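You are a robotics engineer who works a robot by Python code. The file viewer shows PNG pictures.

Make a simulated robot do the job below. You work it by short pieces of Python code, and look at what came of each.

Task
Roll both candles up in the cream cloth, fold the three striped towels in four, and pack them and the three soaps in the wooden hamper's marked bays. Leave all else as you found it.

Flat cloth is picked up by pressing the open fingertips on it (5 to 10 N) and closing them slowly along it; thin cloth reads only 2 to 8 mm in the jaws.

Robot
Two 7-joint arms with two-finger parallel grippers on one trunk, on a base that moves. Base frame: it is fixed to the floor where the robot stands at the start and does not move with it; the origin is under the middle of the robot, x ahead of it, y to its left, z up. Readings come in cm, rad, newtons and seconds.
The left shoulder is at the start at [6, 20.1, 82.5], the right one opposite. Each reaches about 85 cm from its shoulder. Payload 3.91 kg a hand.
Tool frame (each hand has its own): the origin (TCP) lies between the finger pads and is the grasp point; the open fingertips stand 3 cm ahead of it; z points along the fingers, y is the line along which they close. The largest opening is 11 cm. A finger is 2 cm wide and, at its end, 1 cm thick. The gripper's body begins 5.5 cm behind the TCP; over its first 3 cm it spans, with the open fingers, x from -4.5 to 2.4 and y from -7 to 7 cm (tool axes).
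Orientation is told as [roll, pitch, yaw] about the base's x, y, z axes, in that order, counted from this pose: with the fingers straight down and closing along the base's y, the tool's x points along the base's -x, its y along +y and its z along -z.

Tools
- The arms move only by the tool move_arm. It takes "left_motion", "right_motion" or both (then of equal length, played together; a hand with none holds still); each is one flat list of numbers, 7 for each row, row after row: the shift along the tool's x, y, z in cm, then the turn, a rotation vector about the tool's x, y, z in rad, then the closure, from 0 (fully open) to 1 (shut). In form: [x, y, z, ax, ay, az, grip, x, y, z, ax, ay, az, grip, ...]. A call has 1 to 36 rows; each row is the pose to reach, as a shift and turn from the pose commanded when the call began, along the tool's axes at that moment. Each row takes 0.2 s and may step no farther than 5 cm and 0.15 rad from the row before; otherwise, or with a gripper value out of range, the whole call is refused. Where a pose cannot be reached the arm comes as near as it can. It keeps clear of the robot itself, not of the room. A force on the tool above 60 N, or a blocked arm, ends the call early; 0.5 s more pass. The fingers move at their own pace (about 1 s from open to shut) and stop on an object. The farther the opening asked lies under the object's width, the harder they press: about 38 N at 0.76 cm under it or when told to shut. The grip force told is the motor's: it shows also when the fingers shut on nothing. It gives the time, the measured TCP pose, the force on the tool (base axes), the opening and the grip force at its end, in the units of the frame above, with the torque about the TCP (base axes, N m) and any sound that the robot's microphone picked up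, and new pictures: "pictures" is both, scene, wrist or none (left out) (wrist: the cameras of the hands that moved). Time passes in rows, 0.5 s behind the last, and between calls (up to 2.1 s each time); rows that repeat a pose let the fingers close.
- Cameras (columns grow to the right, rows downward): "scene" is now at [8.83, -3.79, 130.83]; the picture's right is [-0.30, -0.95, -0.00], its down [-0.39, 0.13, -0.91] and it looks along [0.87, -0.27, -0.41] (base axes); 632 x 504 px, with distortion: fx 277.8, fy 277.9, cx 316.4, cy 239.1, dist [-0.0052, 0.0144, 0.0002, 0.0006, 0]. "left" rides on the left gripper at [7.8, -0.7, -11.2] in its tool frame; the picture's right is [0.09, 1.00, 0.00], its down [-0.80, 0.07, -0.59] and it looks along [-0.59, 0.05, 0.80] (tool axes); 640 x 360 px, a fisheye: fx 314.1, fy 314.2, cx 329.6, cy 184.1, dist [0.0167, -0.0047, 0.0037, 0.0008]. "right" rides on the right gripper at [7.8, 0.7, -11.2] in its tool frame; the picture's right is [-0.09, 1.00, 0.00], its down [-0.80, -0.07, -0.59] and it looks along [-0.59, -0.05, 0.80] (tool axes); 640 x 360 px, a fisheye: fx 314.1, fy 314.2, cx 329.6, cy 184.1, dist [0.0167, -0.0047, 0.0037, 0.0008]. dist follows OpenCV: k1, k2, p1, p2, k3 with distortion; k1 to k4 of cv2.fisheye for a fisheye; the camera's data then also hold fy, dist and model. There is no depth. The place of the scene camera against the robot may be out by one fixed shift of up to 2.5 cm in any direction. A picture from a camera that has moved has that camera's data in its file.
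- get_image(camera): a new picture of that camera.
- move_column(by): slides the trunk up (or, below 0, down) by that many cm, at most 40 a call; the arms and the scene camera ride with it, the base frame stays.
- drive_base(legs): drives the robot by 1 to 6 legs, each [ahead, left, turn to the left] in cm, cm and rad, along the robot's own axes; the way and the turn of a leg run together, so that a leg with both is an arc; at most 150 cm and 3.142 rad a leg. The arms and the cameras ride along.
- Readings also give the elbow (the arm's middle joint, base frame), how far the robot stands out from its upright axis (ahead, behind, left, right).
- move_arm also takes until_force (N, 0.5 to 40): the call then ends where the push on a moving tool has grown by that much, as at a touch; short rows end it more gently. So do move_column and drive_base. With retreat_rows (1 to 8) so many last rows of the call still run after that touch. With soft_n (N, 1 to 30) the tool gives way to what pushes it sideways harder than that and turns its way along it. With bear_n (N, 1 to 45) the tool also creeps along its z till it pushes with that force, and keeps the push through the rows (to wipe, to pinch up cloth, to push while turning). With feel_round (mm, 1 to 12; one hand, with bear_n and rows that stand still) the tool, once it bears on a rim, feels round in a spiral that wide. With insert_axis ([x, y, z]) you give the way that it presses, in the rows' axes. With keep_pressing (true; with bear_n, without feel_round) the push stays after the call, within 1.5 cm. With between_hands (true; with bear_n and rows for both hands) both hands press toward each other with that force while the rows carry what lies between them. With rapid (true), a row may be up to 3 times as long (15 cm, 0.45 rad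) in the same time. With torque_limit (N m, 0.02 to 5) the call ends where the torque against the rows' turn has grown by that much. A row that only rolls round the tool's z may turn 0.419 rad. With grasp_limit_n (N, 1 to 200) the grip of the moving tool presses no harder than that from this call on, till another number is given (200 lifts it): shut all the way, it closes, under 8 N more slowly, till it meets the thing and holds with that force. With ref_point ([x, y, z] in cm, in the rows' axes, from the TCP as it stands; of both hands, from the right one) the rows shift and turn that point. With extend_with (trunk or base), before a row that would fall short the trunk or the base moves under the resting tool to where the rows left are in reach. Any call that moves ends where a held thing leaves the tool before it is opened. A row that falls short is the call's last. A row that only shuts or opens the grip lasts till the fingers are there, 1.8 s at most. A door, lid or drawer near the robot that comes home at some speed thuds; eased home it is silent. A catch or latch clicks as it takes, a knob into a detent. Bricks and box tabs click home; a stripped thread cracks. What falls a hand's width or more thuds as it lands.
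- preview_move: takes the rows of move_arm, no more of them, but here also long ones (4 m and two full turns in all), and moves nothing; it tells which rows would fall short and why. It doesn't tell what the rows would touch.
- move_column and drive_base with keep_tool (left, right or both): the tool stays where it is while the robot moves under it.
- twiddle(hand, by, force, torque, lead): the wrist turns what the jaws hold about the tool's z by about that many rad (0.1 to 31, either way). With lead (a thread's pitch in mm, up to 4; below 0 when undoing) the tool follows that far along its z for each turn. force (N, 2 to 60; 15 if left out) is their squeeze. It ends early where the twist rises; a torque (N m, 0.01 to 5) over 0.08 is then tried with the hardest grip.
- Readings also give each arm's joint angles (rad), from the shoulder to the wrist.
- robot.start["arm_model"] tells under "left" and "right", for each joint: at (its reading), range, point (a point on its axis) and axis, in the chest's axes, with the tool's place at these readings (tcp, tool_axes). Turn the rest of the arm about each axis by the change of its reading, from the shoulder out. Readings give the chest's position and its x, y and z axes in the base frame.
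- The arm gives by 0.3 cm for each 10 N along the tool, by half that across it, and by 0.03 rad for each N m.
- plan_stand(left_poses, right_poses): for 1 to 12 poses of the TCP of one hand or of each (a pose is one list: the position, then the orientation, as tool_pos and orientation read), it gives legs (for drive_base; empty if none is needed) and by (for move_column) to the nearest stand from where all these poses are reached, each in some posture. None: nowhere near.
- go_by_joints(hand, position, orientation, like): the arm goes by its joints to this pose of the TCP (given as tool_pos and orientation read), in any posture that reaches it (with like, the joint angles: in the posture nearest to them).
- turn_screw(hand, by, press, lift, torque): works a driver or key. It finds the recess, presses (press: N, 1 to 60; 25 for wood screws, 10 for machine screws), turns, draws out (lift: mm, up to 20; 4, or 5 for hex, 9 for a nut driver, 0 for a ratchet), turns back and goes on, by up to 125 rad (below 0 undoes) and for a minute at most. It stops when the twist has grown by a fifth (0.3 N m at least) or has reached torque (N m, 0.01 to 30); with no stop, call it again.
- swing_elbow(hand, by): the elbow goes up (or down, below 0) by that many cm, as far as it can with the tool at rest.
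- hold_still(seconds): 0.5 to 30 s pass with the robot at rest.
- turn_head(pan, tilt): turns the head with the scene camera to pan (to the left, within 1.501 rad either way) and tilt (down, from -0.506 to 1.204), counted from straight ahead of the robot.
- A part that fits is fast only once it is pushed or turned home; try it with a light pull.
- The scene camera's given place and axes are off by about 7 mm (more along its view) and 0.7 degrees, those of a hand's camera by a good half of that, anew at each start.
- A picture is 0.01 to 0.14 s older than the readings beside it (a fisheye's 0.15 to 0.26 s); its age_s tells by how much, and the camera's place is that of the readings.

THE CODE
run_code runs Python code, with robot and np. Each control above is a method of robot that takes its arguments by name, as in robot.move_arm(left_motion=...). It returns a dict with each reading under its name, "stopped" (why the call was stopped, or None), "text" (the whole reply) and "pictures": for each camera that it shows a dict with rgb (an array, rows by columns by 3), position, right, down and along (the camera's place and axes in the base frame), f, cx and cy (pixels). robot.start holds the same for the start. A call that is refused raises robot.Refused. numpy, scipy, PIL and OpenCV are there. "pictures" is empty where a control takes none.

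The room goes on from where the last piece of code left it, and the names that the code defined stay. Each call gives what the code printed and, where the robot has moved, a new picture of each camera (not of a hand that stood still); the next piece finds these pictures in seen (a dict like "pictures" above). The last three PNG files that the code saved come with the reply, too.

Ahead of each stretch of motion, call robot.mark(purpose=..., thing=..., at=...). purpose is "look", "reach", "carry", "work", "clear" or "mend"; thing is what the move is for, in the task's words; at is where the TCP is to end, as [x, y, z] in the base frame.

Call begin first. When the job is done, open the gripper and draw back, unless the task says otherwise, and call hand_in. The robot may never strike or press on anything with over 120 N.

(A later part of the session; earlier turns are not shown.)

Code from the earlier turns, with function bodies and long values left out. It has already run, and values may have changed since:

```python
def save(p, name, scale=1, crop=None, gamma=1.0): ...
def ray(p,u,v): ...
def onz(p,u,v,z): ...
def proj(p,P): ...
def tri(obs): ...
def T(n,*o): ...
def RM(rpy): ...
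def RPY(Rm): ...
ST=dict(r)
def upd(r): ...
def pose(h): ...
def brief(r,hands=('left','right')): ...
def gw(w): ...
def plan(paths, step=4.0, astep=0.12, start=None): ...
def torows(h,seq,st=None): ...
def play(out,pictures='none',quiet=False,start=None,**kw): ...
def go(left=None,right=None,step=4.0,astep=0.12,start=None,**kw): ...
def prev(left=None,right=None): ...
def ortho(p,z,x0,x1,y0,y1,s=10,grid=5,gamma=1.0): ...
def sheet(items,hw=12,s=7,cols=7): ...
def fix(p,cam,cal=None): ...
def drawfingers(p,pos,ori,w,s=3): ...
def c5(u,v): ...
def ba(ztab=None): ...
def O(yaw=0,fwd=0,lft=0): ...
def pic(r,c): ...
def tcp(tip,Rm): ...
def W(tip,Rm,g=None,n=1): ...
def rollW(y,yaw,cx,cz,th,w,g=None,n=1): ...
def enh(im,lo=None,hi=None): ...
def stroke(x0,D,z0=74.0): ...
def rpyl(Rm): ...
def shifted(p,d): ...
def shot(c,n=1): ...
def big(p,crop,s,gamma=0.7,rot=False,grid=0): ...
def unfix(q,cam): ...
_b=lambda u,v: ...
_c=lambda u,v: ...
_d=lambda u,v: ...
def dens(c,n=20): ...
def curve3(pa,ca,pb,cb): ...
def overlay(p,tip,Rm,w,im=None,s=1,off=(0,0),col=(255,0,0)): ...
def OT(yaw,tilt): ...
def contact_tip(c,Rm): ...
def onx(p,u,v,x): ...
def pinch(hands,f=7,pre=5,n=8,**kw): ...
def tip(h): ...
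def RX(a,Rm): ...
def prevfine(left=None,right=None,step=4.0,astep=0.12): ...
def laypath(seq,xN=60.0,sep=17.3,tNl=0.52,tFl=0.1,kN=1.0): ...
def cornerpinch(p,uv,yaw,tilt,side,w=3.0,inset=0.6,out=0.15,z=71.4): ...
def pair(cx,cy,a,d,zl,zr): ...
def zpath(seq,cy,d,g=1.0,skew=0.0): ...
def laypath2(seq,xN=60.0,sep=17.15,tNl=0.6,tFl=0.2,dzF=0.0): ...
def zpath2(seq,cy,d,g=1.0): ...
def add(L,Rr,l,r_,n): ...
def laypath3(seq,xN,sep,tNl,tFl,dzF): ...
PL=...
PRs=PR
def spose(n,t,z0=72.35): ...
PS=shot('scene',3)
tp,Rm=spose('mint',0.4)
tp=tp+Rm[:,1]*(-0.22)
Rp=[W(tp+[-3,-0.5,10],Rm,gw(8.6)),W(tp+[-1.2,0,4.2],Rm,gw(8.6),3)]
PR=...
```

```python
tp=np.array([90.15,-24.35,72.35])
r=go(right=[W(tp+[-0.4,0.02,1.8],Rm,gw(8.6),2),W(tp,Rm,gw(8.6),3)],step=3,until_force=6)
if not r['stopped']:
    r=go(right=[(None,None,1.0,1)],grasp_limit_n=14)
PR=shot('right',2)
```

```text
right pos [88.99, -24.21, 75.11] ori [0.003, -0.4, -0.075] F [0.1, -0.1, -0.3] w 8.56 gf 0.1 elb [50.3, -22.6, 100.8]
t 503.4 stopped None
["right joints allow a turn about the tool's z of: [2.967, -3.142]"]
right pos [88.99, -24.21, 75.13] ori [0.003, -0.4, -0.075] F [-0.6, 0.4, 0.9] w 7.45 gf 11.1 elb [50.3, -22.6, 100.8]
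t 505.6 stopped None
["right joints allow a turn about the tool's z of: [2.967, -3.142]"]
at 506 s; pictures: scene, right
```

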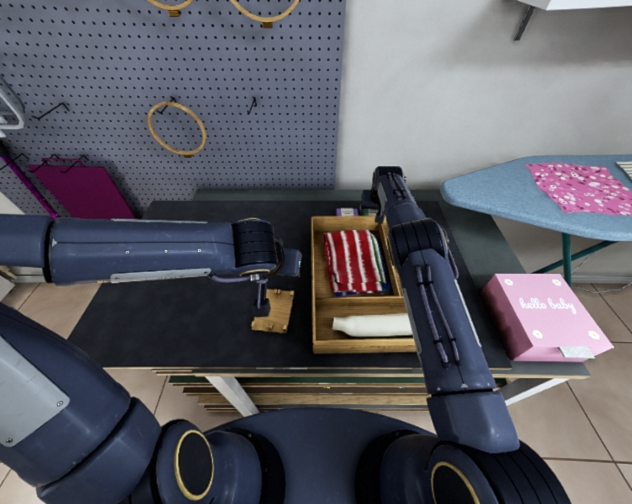

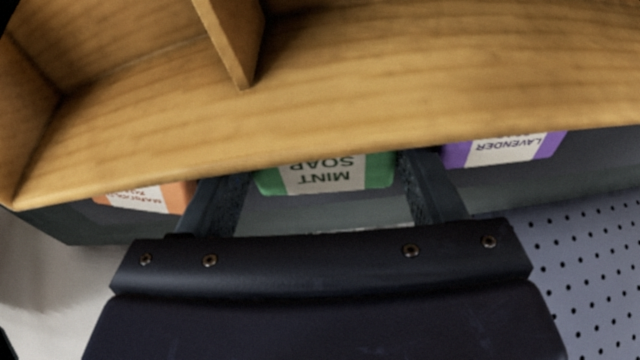

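```python
YW=-0.75; RP=OT(YW,0.4); ef=np.array([np.cos(YW),np.sin(YW),0])
SLOT=[np.array([77.8,-31.76,0]),np.array([69.6,-31.98,0]),np.array([61.4,-32.2,0])]
def slot(i,z): return SLOT[i]+0.25*ef+[0,0,z]
a=tip('right')
Rp=[W(a+[-0.2,0,2.5],Rm,1.0,2),W(a+[-1.3,-0.3,9.2],OT(-0.12,0.4),1.0,3),W([83,-29,82],OT(-0.45,0.4),1.0,3),W(slot(0,80.5),RP,1.0,3),W(slot(0,74.3),RP,1.0,4)]
if prevfine(right=Rp):
    robot.mark(purpose="carry",thing="mint soap",at=list(tcp(slot(0,73),RP)))
    r=go(right=Rp,step=3)
    PR=shot('right',3); PS=shot('scene',2); save(big(PR,(120,0,520,230),3,grid=20),'r.png')
```

```text
every row is in reach
right pos [77.04, -31.15, 77.0] ori [0.004, -0.398, -0.751] F [-0.2, -0.1, -1.4] w 7.45 gf 11.5 elb [45.4, -17.3, 111.8]
t 509.1 stopped None
["right joints allow a turn about the tool's z of: [2.793, -4.363]"]
at 509 s; pictures: scene, right, r.png
```

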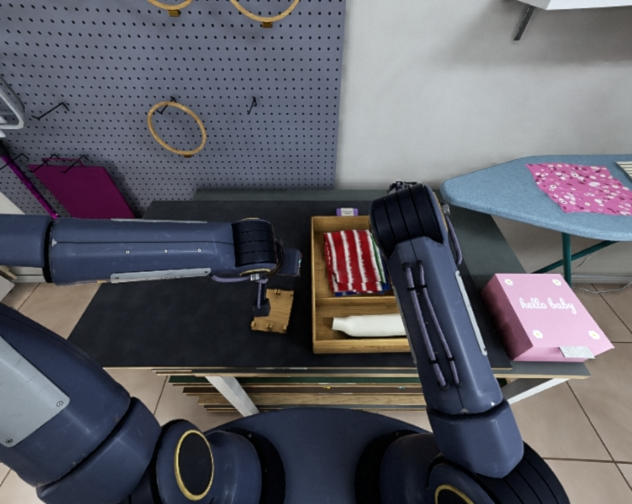

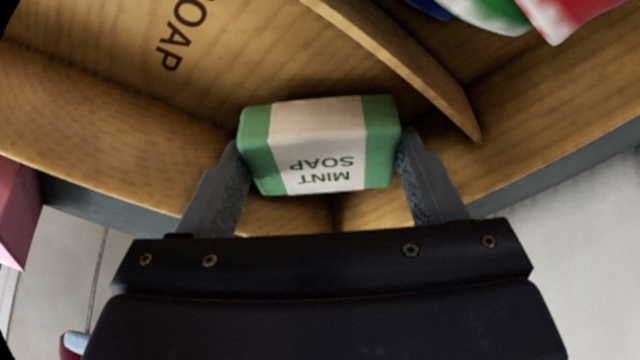

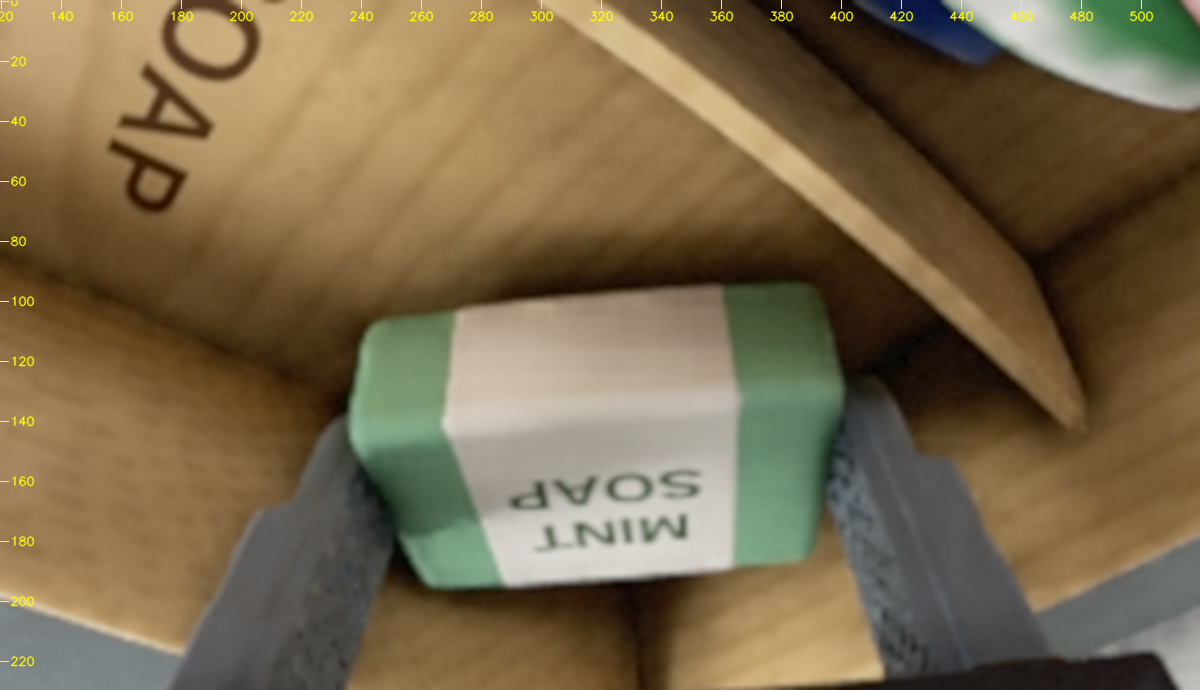

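```python
def setdown(i):
    r=go(right=[W(slot(i,73.3),RP,1.0,2),W(slot(i,72.6),RP,1.0,3)],until_force=2.5)
    a=tip('right'); print('tip',a)
    return a
a=setdown(0)
tp,Rm=spose('lav',0.4); tp=np.array([89.15,-15.0,72.35])
Rp=[W(a+[0,0,0.05],RP,gw(8.2),3),W(a+[0,0,2.5],RP,gw(8.2),2),W(a+[0,0,8],RP,gw(8.4),2),W([84.5,-21,82.5],OT(-0.3,0.4),gw(8.8),3),W(tp+[-2,-0.3,8.5],Rm,gw(8.8),3),W(tp+[-1.2,0,4.2],Rm,gw(8.8),2)]
if 72.6<a[2]<73.5 and prevfine(right=Rp):
    robot.mark(purpose="clear",thing="mint soap",at=list(Rp[2][0]))
    r=go(right=Rp[:3],step=3,quiet=True)
    robot.mark(purpose="reach",thing="lavender soap",at=list(tcp(tp,Rm)))
    r=go(right=Rp[3:],step=3)
    PR=shot('right',3); PS=shot('scene',3)
    im=big(PR,(160,20,480,230),3,grid=10); overlay(PR,tp,Rm,ST['right_gripper_width'],im,3,(160,20),col=(255,0,0)); save(im,'r.png')
    save(ortho(PR,73.8,82,98,-26,-4,s=36,gamma=0.7,grid=1),'o.png')
```

```text
right pos [77.11, -31.11, 75.72] ori [-0.003, -0.403, -0.747] F [-0.2, -0.2, -0.9] w 7.45 gf 11.5 elb [45.8, -17.1, 111.0]
t 510.8 stopped stopped in row 5 (right hand): the force on the tool changed by as much as was asked; the commanded pose now lies on the row's line, as far along as the tool got
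["right joints allow a turn about the tool's z of: [2.793, -4.363]", "stopped in row 5 (right hand): the force on the tool changed by as much as was asked; the commanded pose now lies on the row's line, as far along as the tool got"]
tip [ 77.97 -31.92  72.96]
every row is in reach
right pos [86.88, -14.96, 79.33] ori [0.002, -0.4, 0.011] F [-0.1, -0.1, -0.2] w 8.75 gf 0.0 elb [48.4, -17.9, 105.5]
t 515.3 stopped None
["right joints allow a turn about the tool's z of: [2.967, -3.316]"]
at 515 s; pictures: scene, right, r.png, o.png
```

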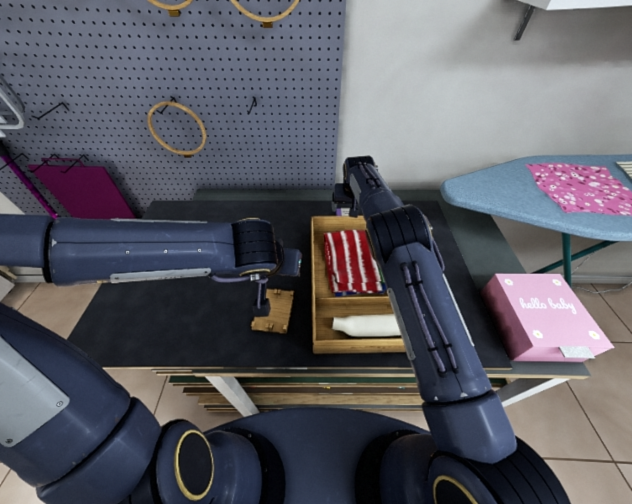

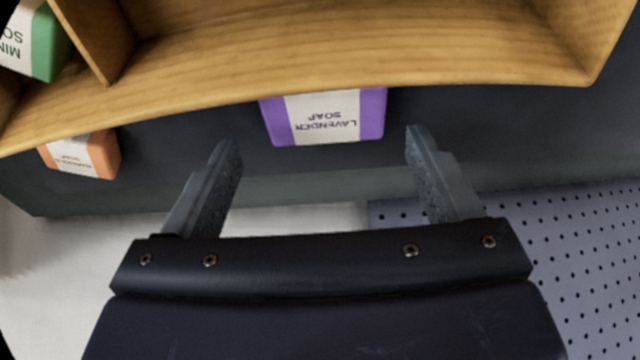

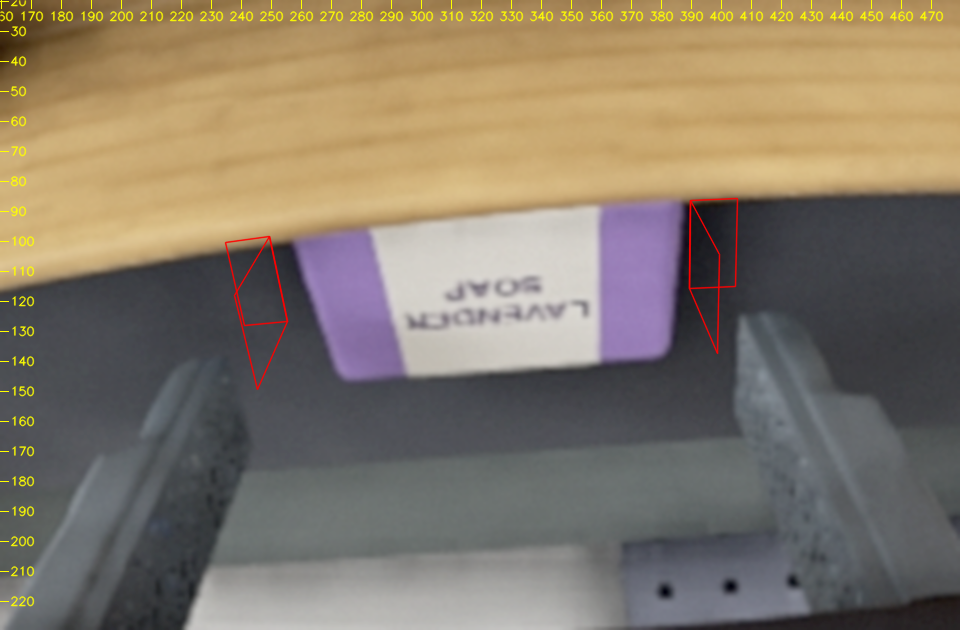

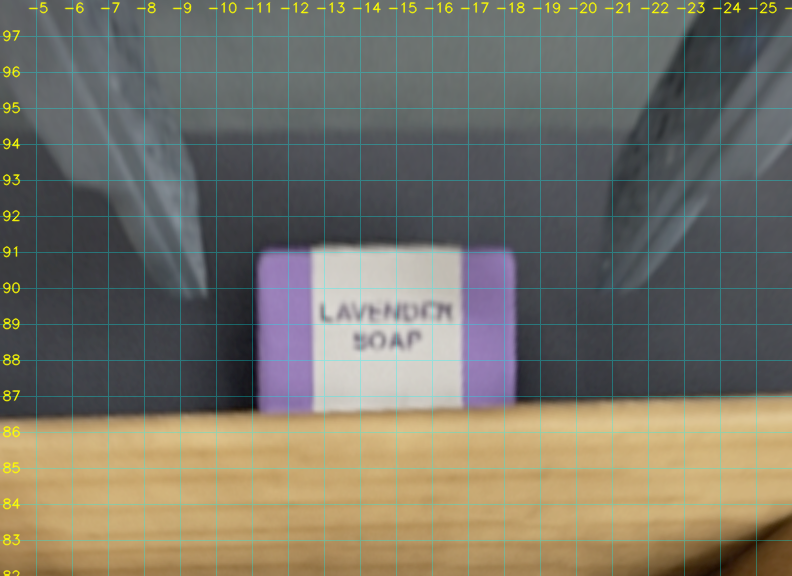

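```python
tp=np.array([89.15,-14.82,72.35])
r=go(right=[W(tp+[-0.4,0,1.8],Rm,gw(8.8),2),W(tp,Rm,gw(8.8),3)],step=3,until_force=6)
if not r['stopped']:
    r=go(right=[(None,None,1.0,1)],grasp_limit_n=14)
    if 7.0<ST['right_gripper_width']<7.8:
        a=tip('right')
        Rp=[W(a+[-0.2,0,2.5],Rm,1.0,2),W(a+[-1.2,-0.3,9.4],OT(-0.05,0.4),1.0,3),W([80,-25,82.5],OT(-0.4,0.4),1.0,4),W(slot(1,80.5),RP,1.0,4),W(slot(1,75.9),RP,1.0,3)]
        if prevfine(right=Rp):
            robot.mark(purpose="carry",thing="lavender soap",at=list(tcp(slot(1,73),RP)))
            r=go(right=Rp,step=3.2)
            PR=shot('right',3); save(big(PR,(120,0,560,230),2.7,grid=20),'r.png')
            save(ortho(PR,74.4,62,86,-42,-20,s=32,gamma=0.7,grid=1),'o.png')
```

```text
right pos [87.92, -14.85, 75.11] ori [0.002, -0.398, 0.011] F [0.0, 0.0, -0.4] w 8.75 gf 0.1 elb [49.5, -18.2, 101.4]
t 517.5 stopped None
["right joints allow a turn about the tool's z of: [2.967, -3.142]"]
right pos [87.99, -14.88, 75.11] ori [0.0, -0.4, 0.012] F [-0.3, 0.3, -0.3] w 7.45 gf 11.4 elb [49.6, -18.2, 101.2]
t 519.2 stopped None
["right joints allow a turn about the tool's z of: [2.967, -3.142]"]
every row is in reach
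right pos [68.72, -31.25, 78.64] ori [0.002, -0.4, -0.754] F [-0.2, -0.1, -1.3] w 7.45 gf 11.6 elb [40.7, -16.2, 117.6]
t 522.9 stopped None
["right joints allow a turn about the tool's z of: [2.967, -4.538]"]
at 523 s; pictures: scene, right, r.png, o.png
```

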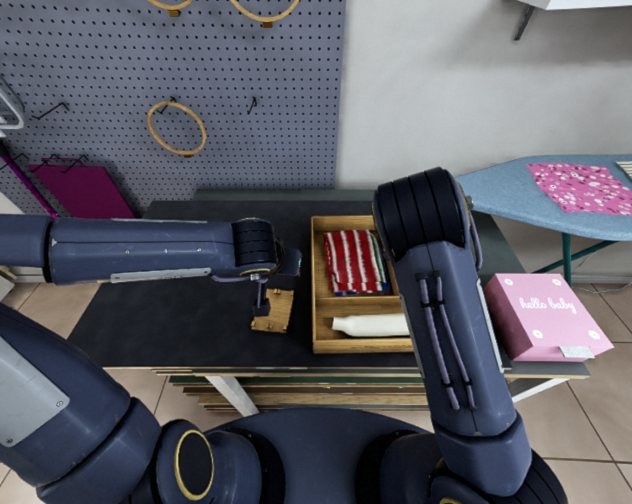

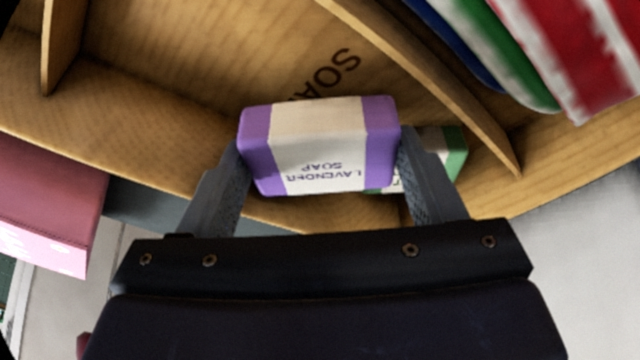

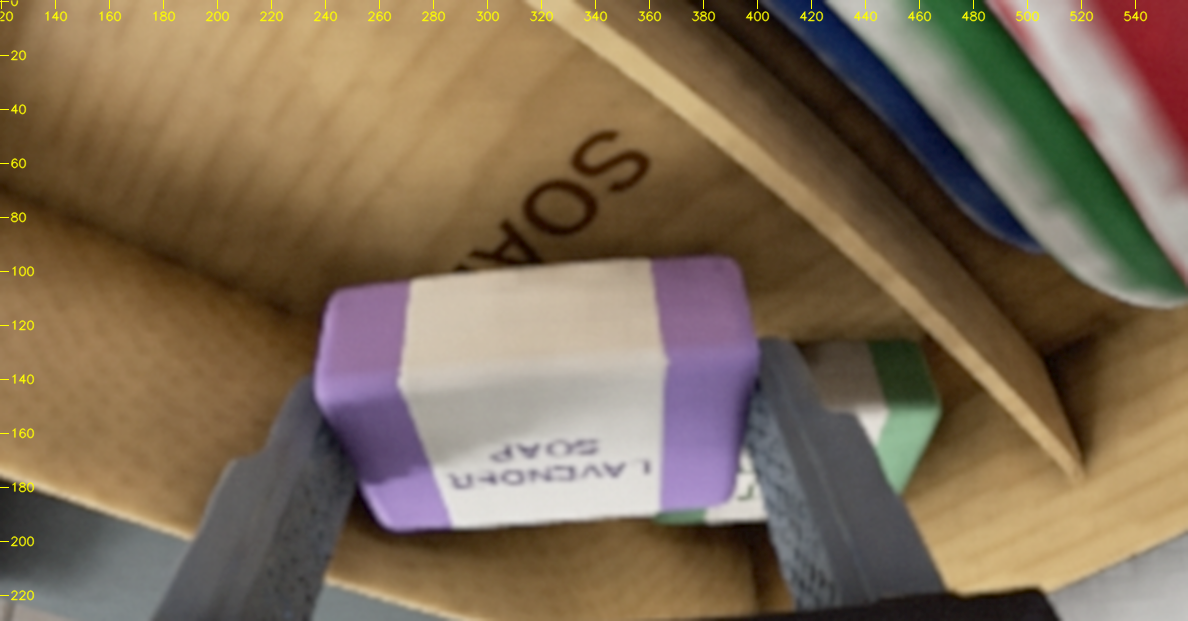

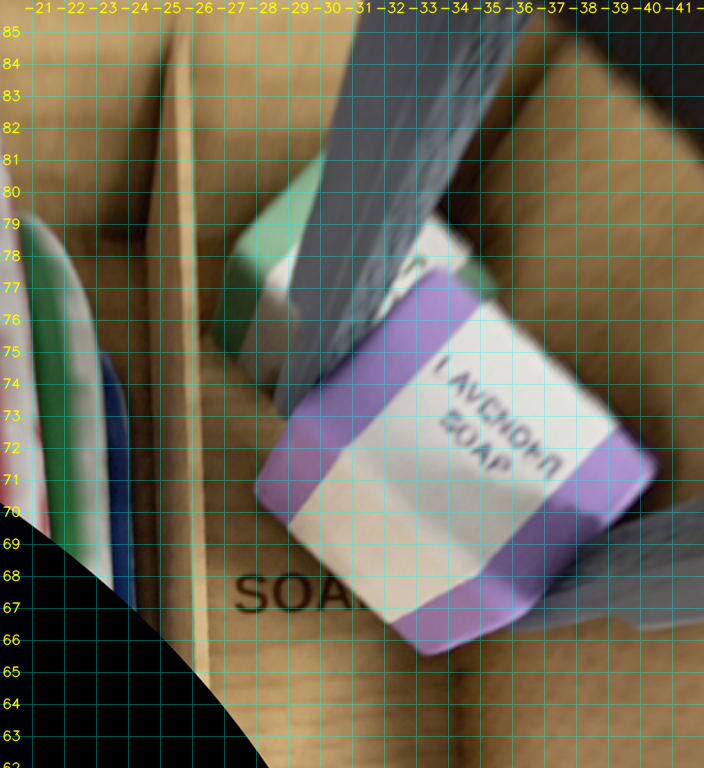

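```python
r=go(right=[W(slot(1,74.0),RP,1.0,2)],quiet=True) if False else None
r=go(right=[W(slot(1,73.3),RP,1.0,4),W(slot(1,72.6),RP,1.0,3)],until_force=2.5); a=tip('right'); print(a)
tp,Rm=spose('orange',0.4); tp=np.array([89.78,-36.15,72.35])+0.25*np.array([np.cos(-0.45),np.sin(-0.45),0])
Rp=[W(a+[0,0,0.05],RP,gw(8.2),3),W(a+[0,0,2.5],RP,gw(8.2),2),W(a+[0,0,8],RP,gw(8.4),2),W([80,-34,82.5],OT(-0.58,0.4),gw(8.9),3),W(tp+[-2,0.9,8.5],Rm,gw(8.9),3),W(tp+[-1.1,0.5,4.2],Rm,gw(8.9),2)]
if 72.6<a[2]<73.5 and prevfine(right=Rp+[W(tp,Rm)]):
    robot.mark(purpose="clear",thing="lavender soap",at=list(Rp[2][0]))
    r=go(right=Rp[:3],step=3,quiet=True)
    robot.mark(purpose="reach",thing="marigold soap",at=list(tcp(tp,Rm)))
    r=go(right=Rp[3:],step=3.5)
    PR=shot('right',3); PS=shot('scene',3)
    im=big(PR,(160,20,480,230),3,grid=10); overlay(PR,tp,Rm,ST['right_gripper_width'],im,3,(160,20),col=(255,0,0)); save(im,'r.png')
    save(ortho(PR,73.7,82,98,-46,-26,s=36,gamma=0.7,grid=1),'o.png')
```

```text
right pos [68.97, -31.37, 75.66] ori [0.002, -0.401, -0.754] F [-0.2, 0.2, -0.5] w 7.45 gf 11.3 elb [42.2, -16.4, 115.9]
t 525.2 stopped stopped in row 7 (right hand): the force on the tool changed by as much as was asked; the commanded pose now lies on the row's line, as far along as the tool got
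["right joints allow a turn about the tool's z of: [2.967, -4.538]", "stopped in row 7 (right hand): the force on the tool changed by as much as was asked; the commanded pose now lies on the row's line, as far along as the tool got"]
[ 69.83 -32.17  72.9 ]
every row is in reach
right pos [87.83, -35.37, 79.4] ori [-0.009, -0.398, -0.452] F [-0.1, 0.1, -0.3] w 8.86 gf 0.0 elb [50.1, -26.4, 102.6]
t 530.5 stopped None
["right joints allow a turn about the tool's z of: [2.793, -3.316]"]
at 531 s; pictures: scene, right, r.png, o.png
```

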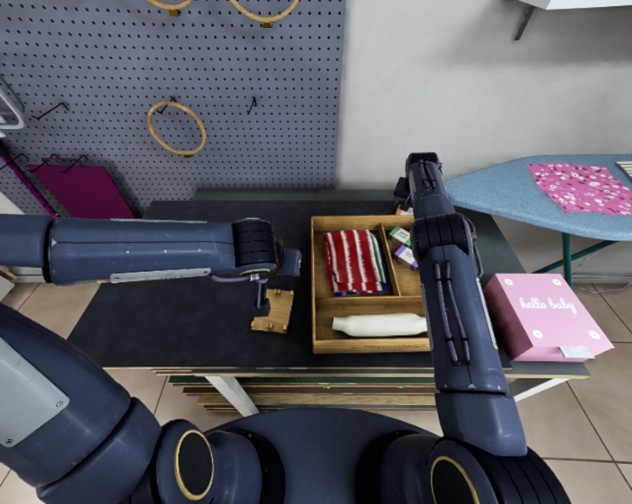

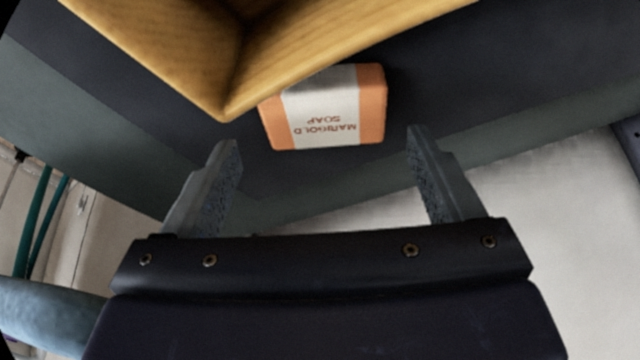

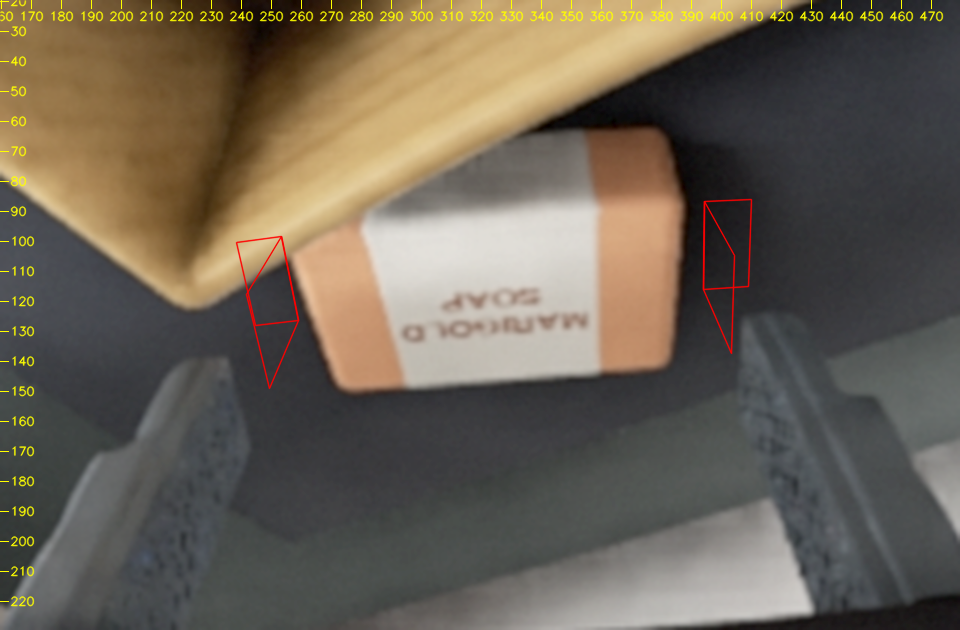

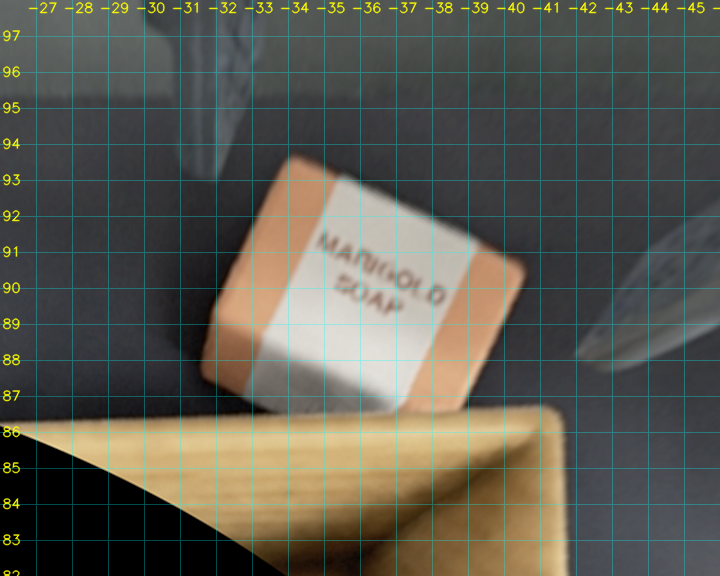

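```python
tp=np.array([90.08,-36.34,72.35]); Rm=OT(-0.452,0.4)
Rp=[W(tp+[-0.35,0.15,1.8],Rm,gw(8.9),2),W(tp,Rm,gw(8.9),3)]
if prevfine(right=Rp):
  r=go(right=Rp,step=3,until_force=6)
  if not r['stopped']:
    r=go(right=[(None,None,1.0,1)],grasp_limit_n=14)
    if 7.0<ST['right_gripper_width']<7.8:
        a=tip('right')
        Rp=[W(a+[-0.15,0.05,2.5],Rm,1.0,2),W(a+[-0.9,0.3,9.4],OT(-0.47,0.4),1.0,3),W([77,-34,82.5],OT(-0.62,0.4),1.0,4),W(slot(2,80.5),RP,1.0,5),W(slot(2,75.9),RP,1.0,3)]
        if prevfine(right=Rp):
            robot.mark(purpose="carry",thing="marigold soap",at=list(tcp(slot(2,73),RP)))
            r=go(right=Rp,step=3.2)
            PR=shot('right',3); save(big(PR,(120,0,560,230),2.7,grid=20),'r.png')
            save(ortho(PR,75.2,50,78,-42,-20,s=32,gamma=0.7,grid=1),'o.png')
```

```text
every row is in reach
right pos [89.12, -35.78, 75.04] ori [0.004, -0.402, -0.455] F [-0.3, -0.1, -0.4] w 8.86 gf 0.0 elb [50.8, -28.4, 96.0]
t 532.8 stopped None
["right joints allow a turn about the tool's z of: [2.618, -3.316]"]
right pos [89.12, -35.83, 75.01] ori [0.004, -0.4, -0.454] F [0.2, -0.3, -0.5] w 7.45 gf 11.3 elb [50.7, -28.51, 95.8]
t 534.9 stopped None
["right joints allow a turn about the tool's z of: [2.618, -3.316]"]
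every row is in reach
right pos [60.6, -31.57, 78.6] ori [-0.002, -0.398, -0.749] F [-0.3, -0.2, -1.3] w 7.45 gf 11.5 elb [36.6, -17.2, 121.5]
t 538.9 stopped None
["right joints allow a turn about the tool's z of: [3.142, -4.712]"]
at 539 s; pictures: scene, right, r.png, o.png
```

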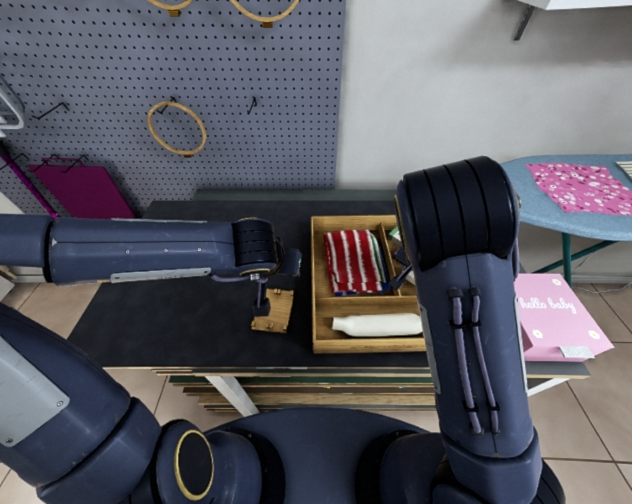

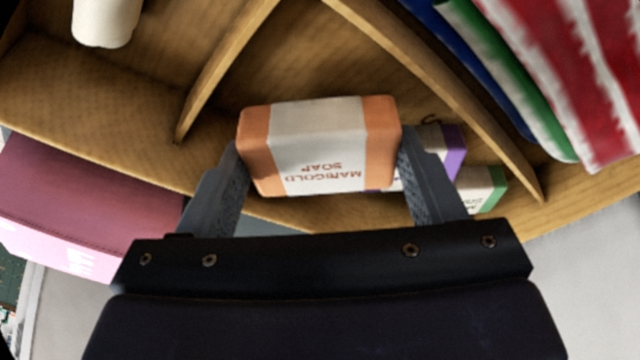

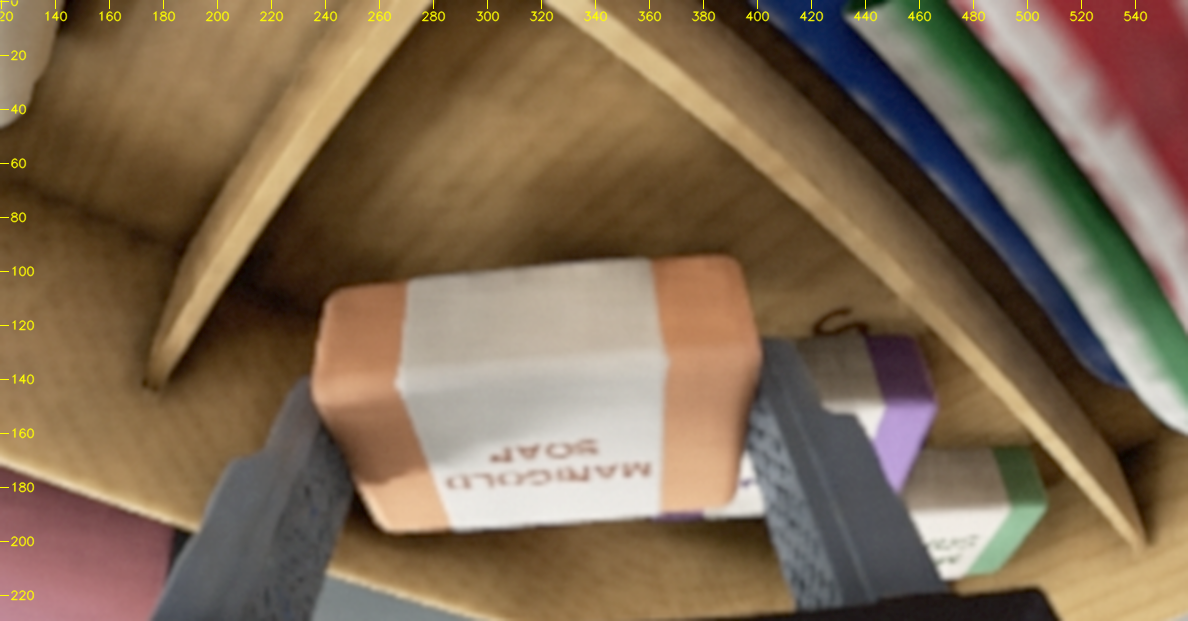

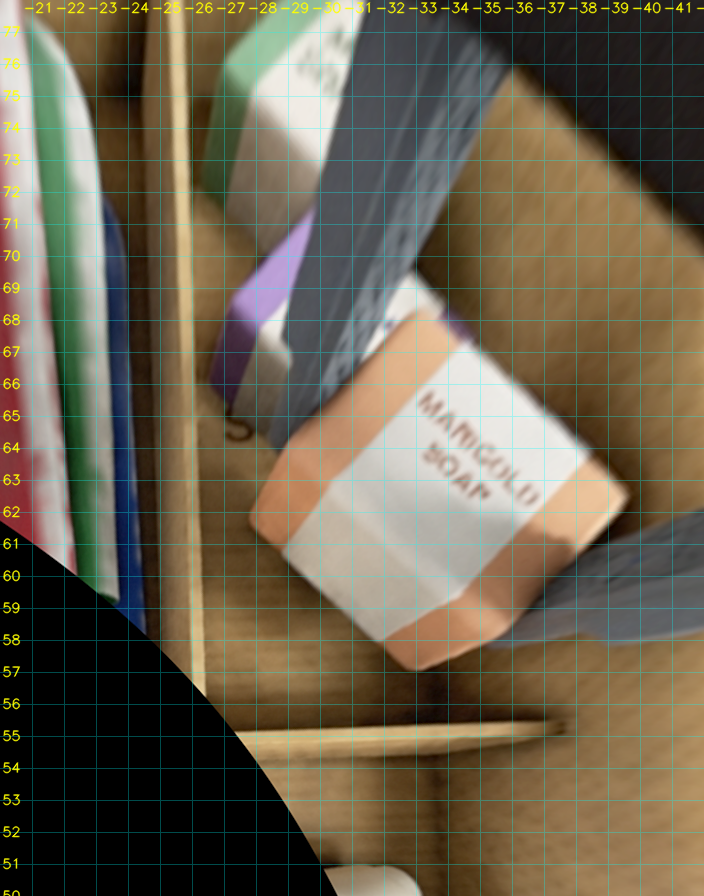

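```python
r=go(right=[W(slot(2,73.3),RP,1.0,4),W(slot(2,72.6),RP,1.0,3)],until_force=2.5); a=tip('right'); print(a)
if 72.6<a[2]<73.5:
    Rp=[W(a+[0,0,0.05],RP,gw(8.2),3),W(a+[0,0,2.5],RP,gw(8.2),2),W(a+[0,0,9],RP,gw(8.4),2),W([44,-36,94],OT(0,0.3),0.0,7)]
    l0=tip('left'); Rl=pose('left')[1]
    Lp=[W(l0,Rl,None,3),W(l0,Rl,None,2),W(l0,Rl,None,2),W([43,12,93],OT(-0.2,0.3),0.0,7)]
    if prevfine(Lp,Rp,step=3.5):
        robot.mark(purpose="clear",thing="marigold soap and hamper",at=list(Rp[-1][0]))
        r=go(Lp,Rp,step=3.5)
        PS=shot('scene',6); PL=shot('left',4); PR=shot('right',4)
        save(big(PS,(240,195,480,370),5),'s.png'); save(big(PR,(180,0,560,230),3.2),'r.png'); save(big(PL,(0,0,380,230),3.2,gamma=0.6),'l.png')
```

```text
right pos [60.72, -31.51, 75.55] ori [0.004, -0.403, -0.75] F [-0.1, 0.0, -1.3] w 7.45 gf 11.3 elb [38.7, -17.3, 119.8]
t 541.3 stopped stopped in row 7 (right hand): the force on the tool changed by as much as was asked; the commanded pose now lies on the row's line, as far along as the tool got
["right joints allow a turn about the tool's z of: [3.142, -4.712]", "stopped in row 7 (right hand): the force on the tool changed by as much as was asked; the commanded pose now lies on the row's line, as far along as the tool got"]
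[ 61.59 -32.3   72.79]
every row is in reach
left pos [42.17, 12.03, 95.84] ori [0.005, -0.298, -0.202] F [-0.2, -0.1, 0.3] w 10.99 gf 0.0 elb [18.8, 38.8, 118.9]
right pos [43.22, -36.12, 96.82] ori [-0.002, -0.304, 0.0] F [-0.1, -0.3, -0.4] w 10.96 gf 0.0 elb [11.0, -23.5, 128.2]
t 545.5 stopped None
["left joints allow a turn about the tool's z of: [1.047, -5.411]", "right joints allow a turn about the tool's z of: [4.538, -2.618]"]
at 546 s; pictures: scene, right, left, s.png, r.png, l.png
```

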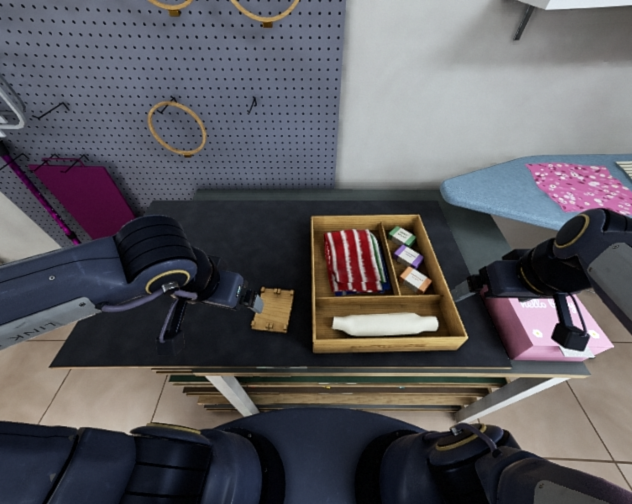

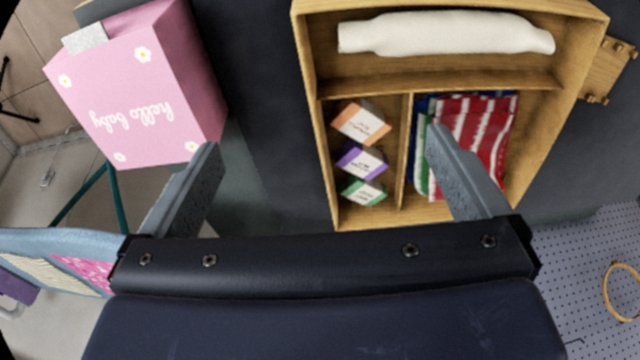

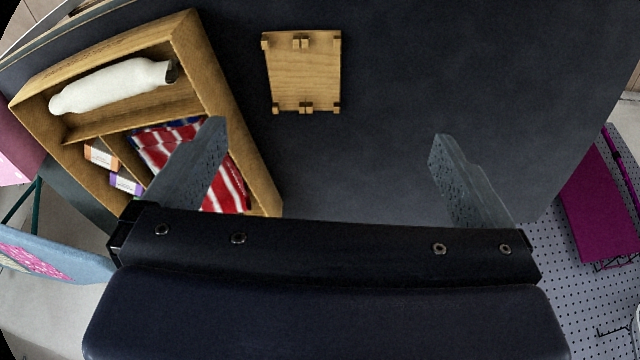

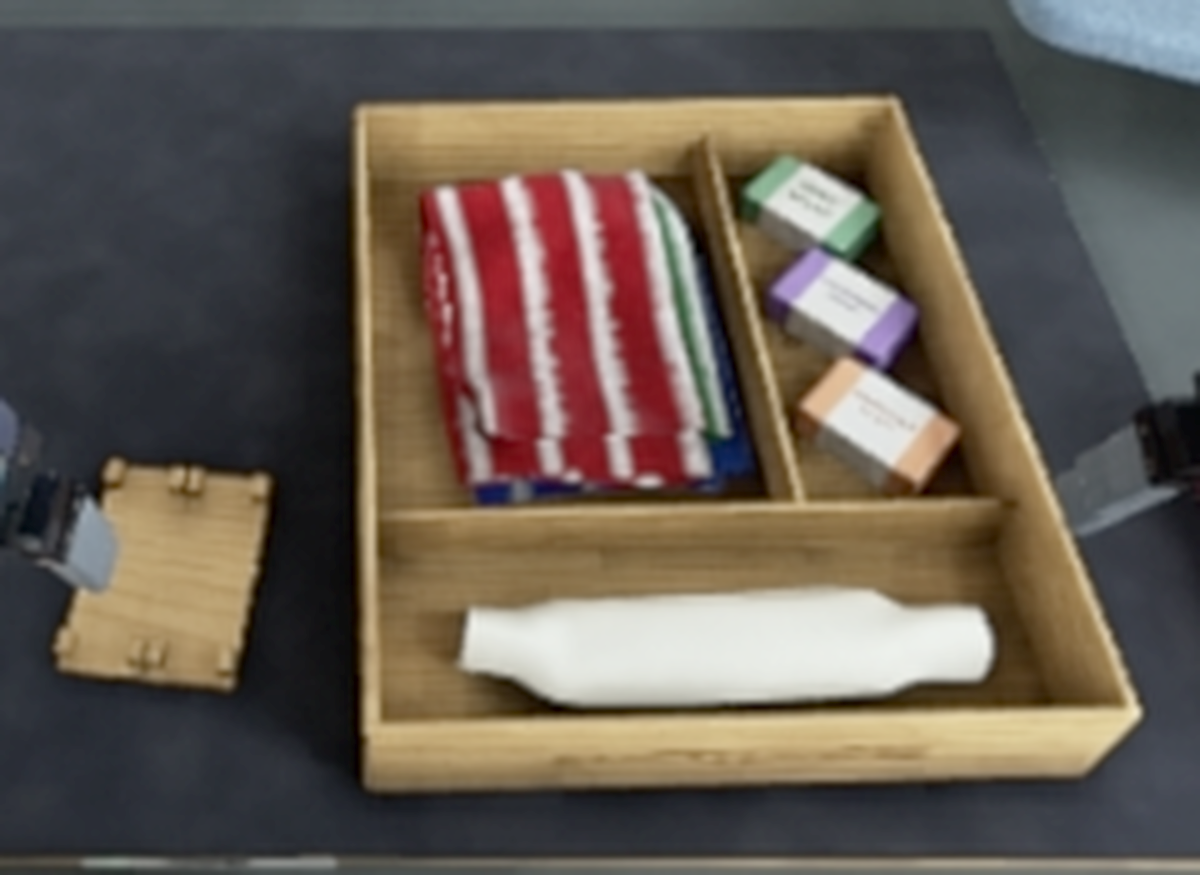

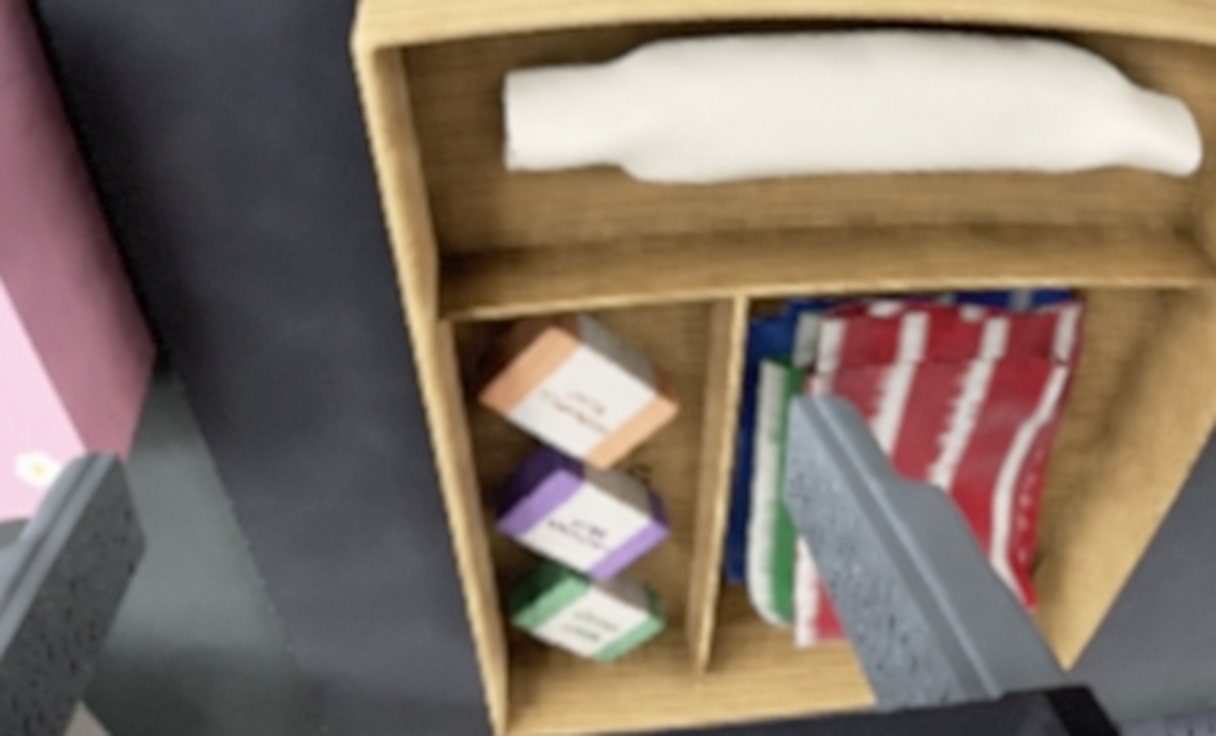

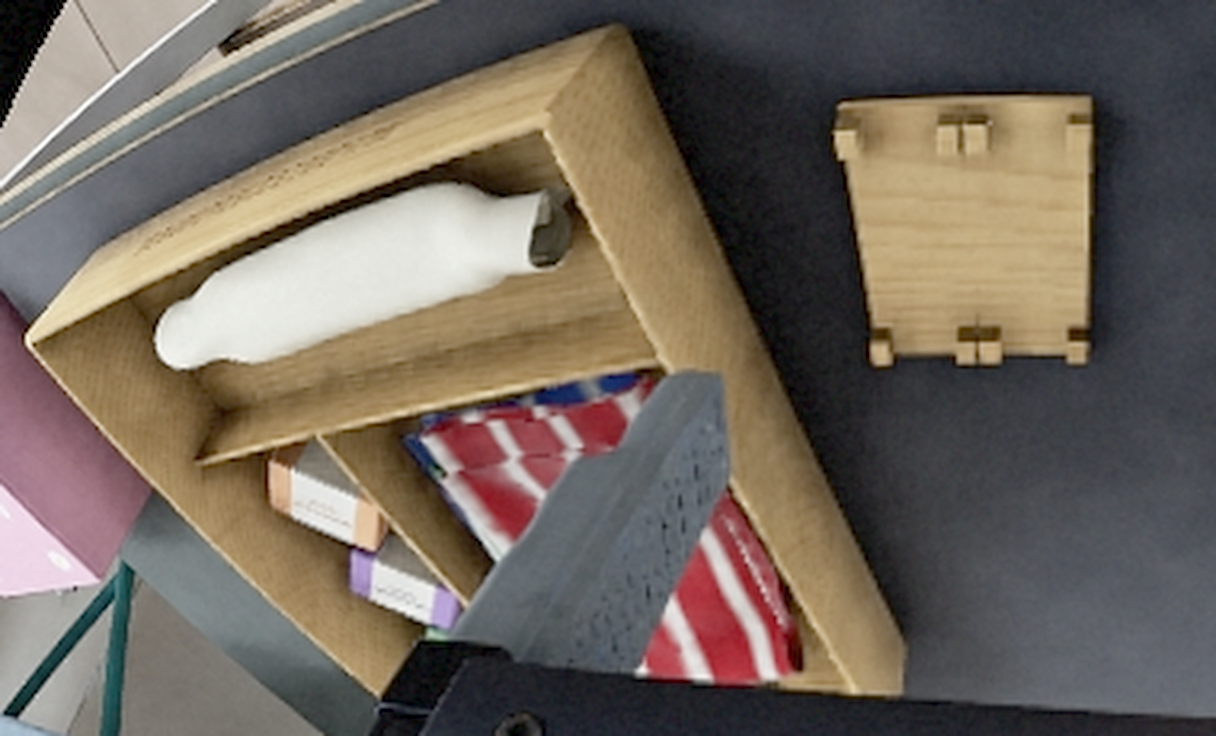

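```python
P0=fix(robot.start['pictures']['scene'],'scene')
a=ortho(P0,71.6,35,100,-75,30,s=8,gamma=0.7); b=ortho(PS,71.6,35,100,-75,30,s=8,gamma=0.7)
save(np.vstack([a,b]),'o.png')
save(ortho(PS,76,52,86,-28,0,s=24,gamma=0.8,grid=2),'t.png')
```

```text
at 546 s; pictures: o.png, t.png
```

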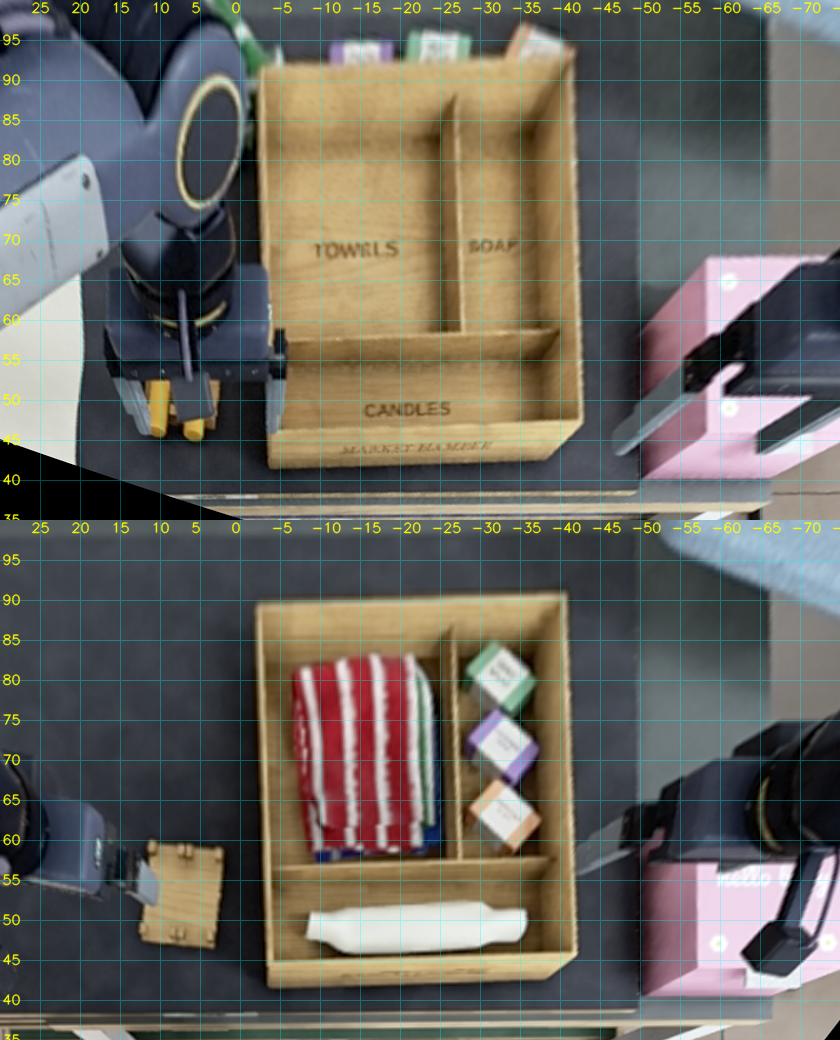

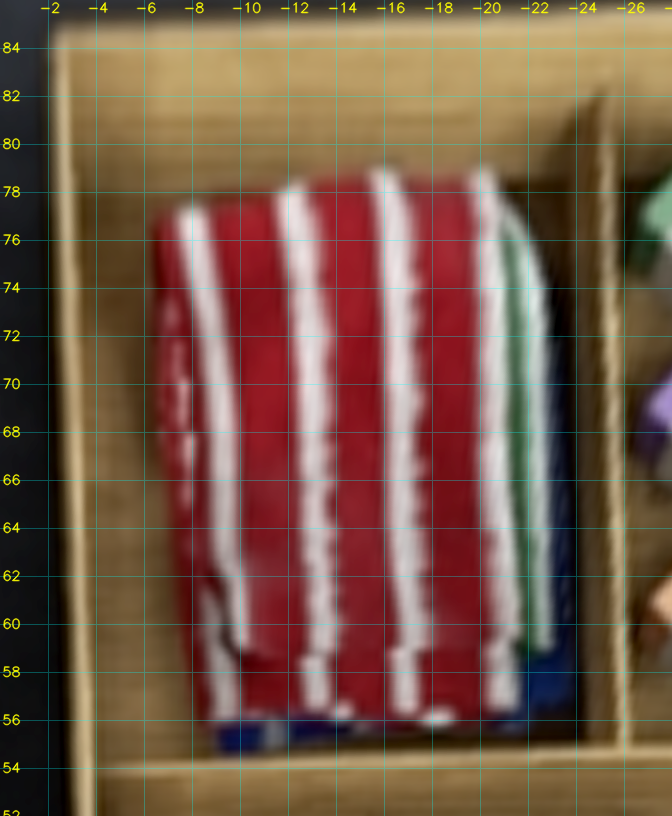

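Request:
hand_in()

```text
Handed in.
```

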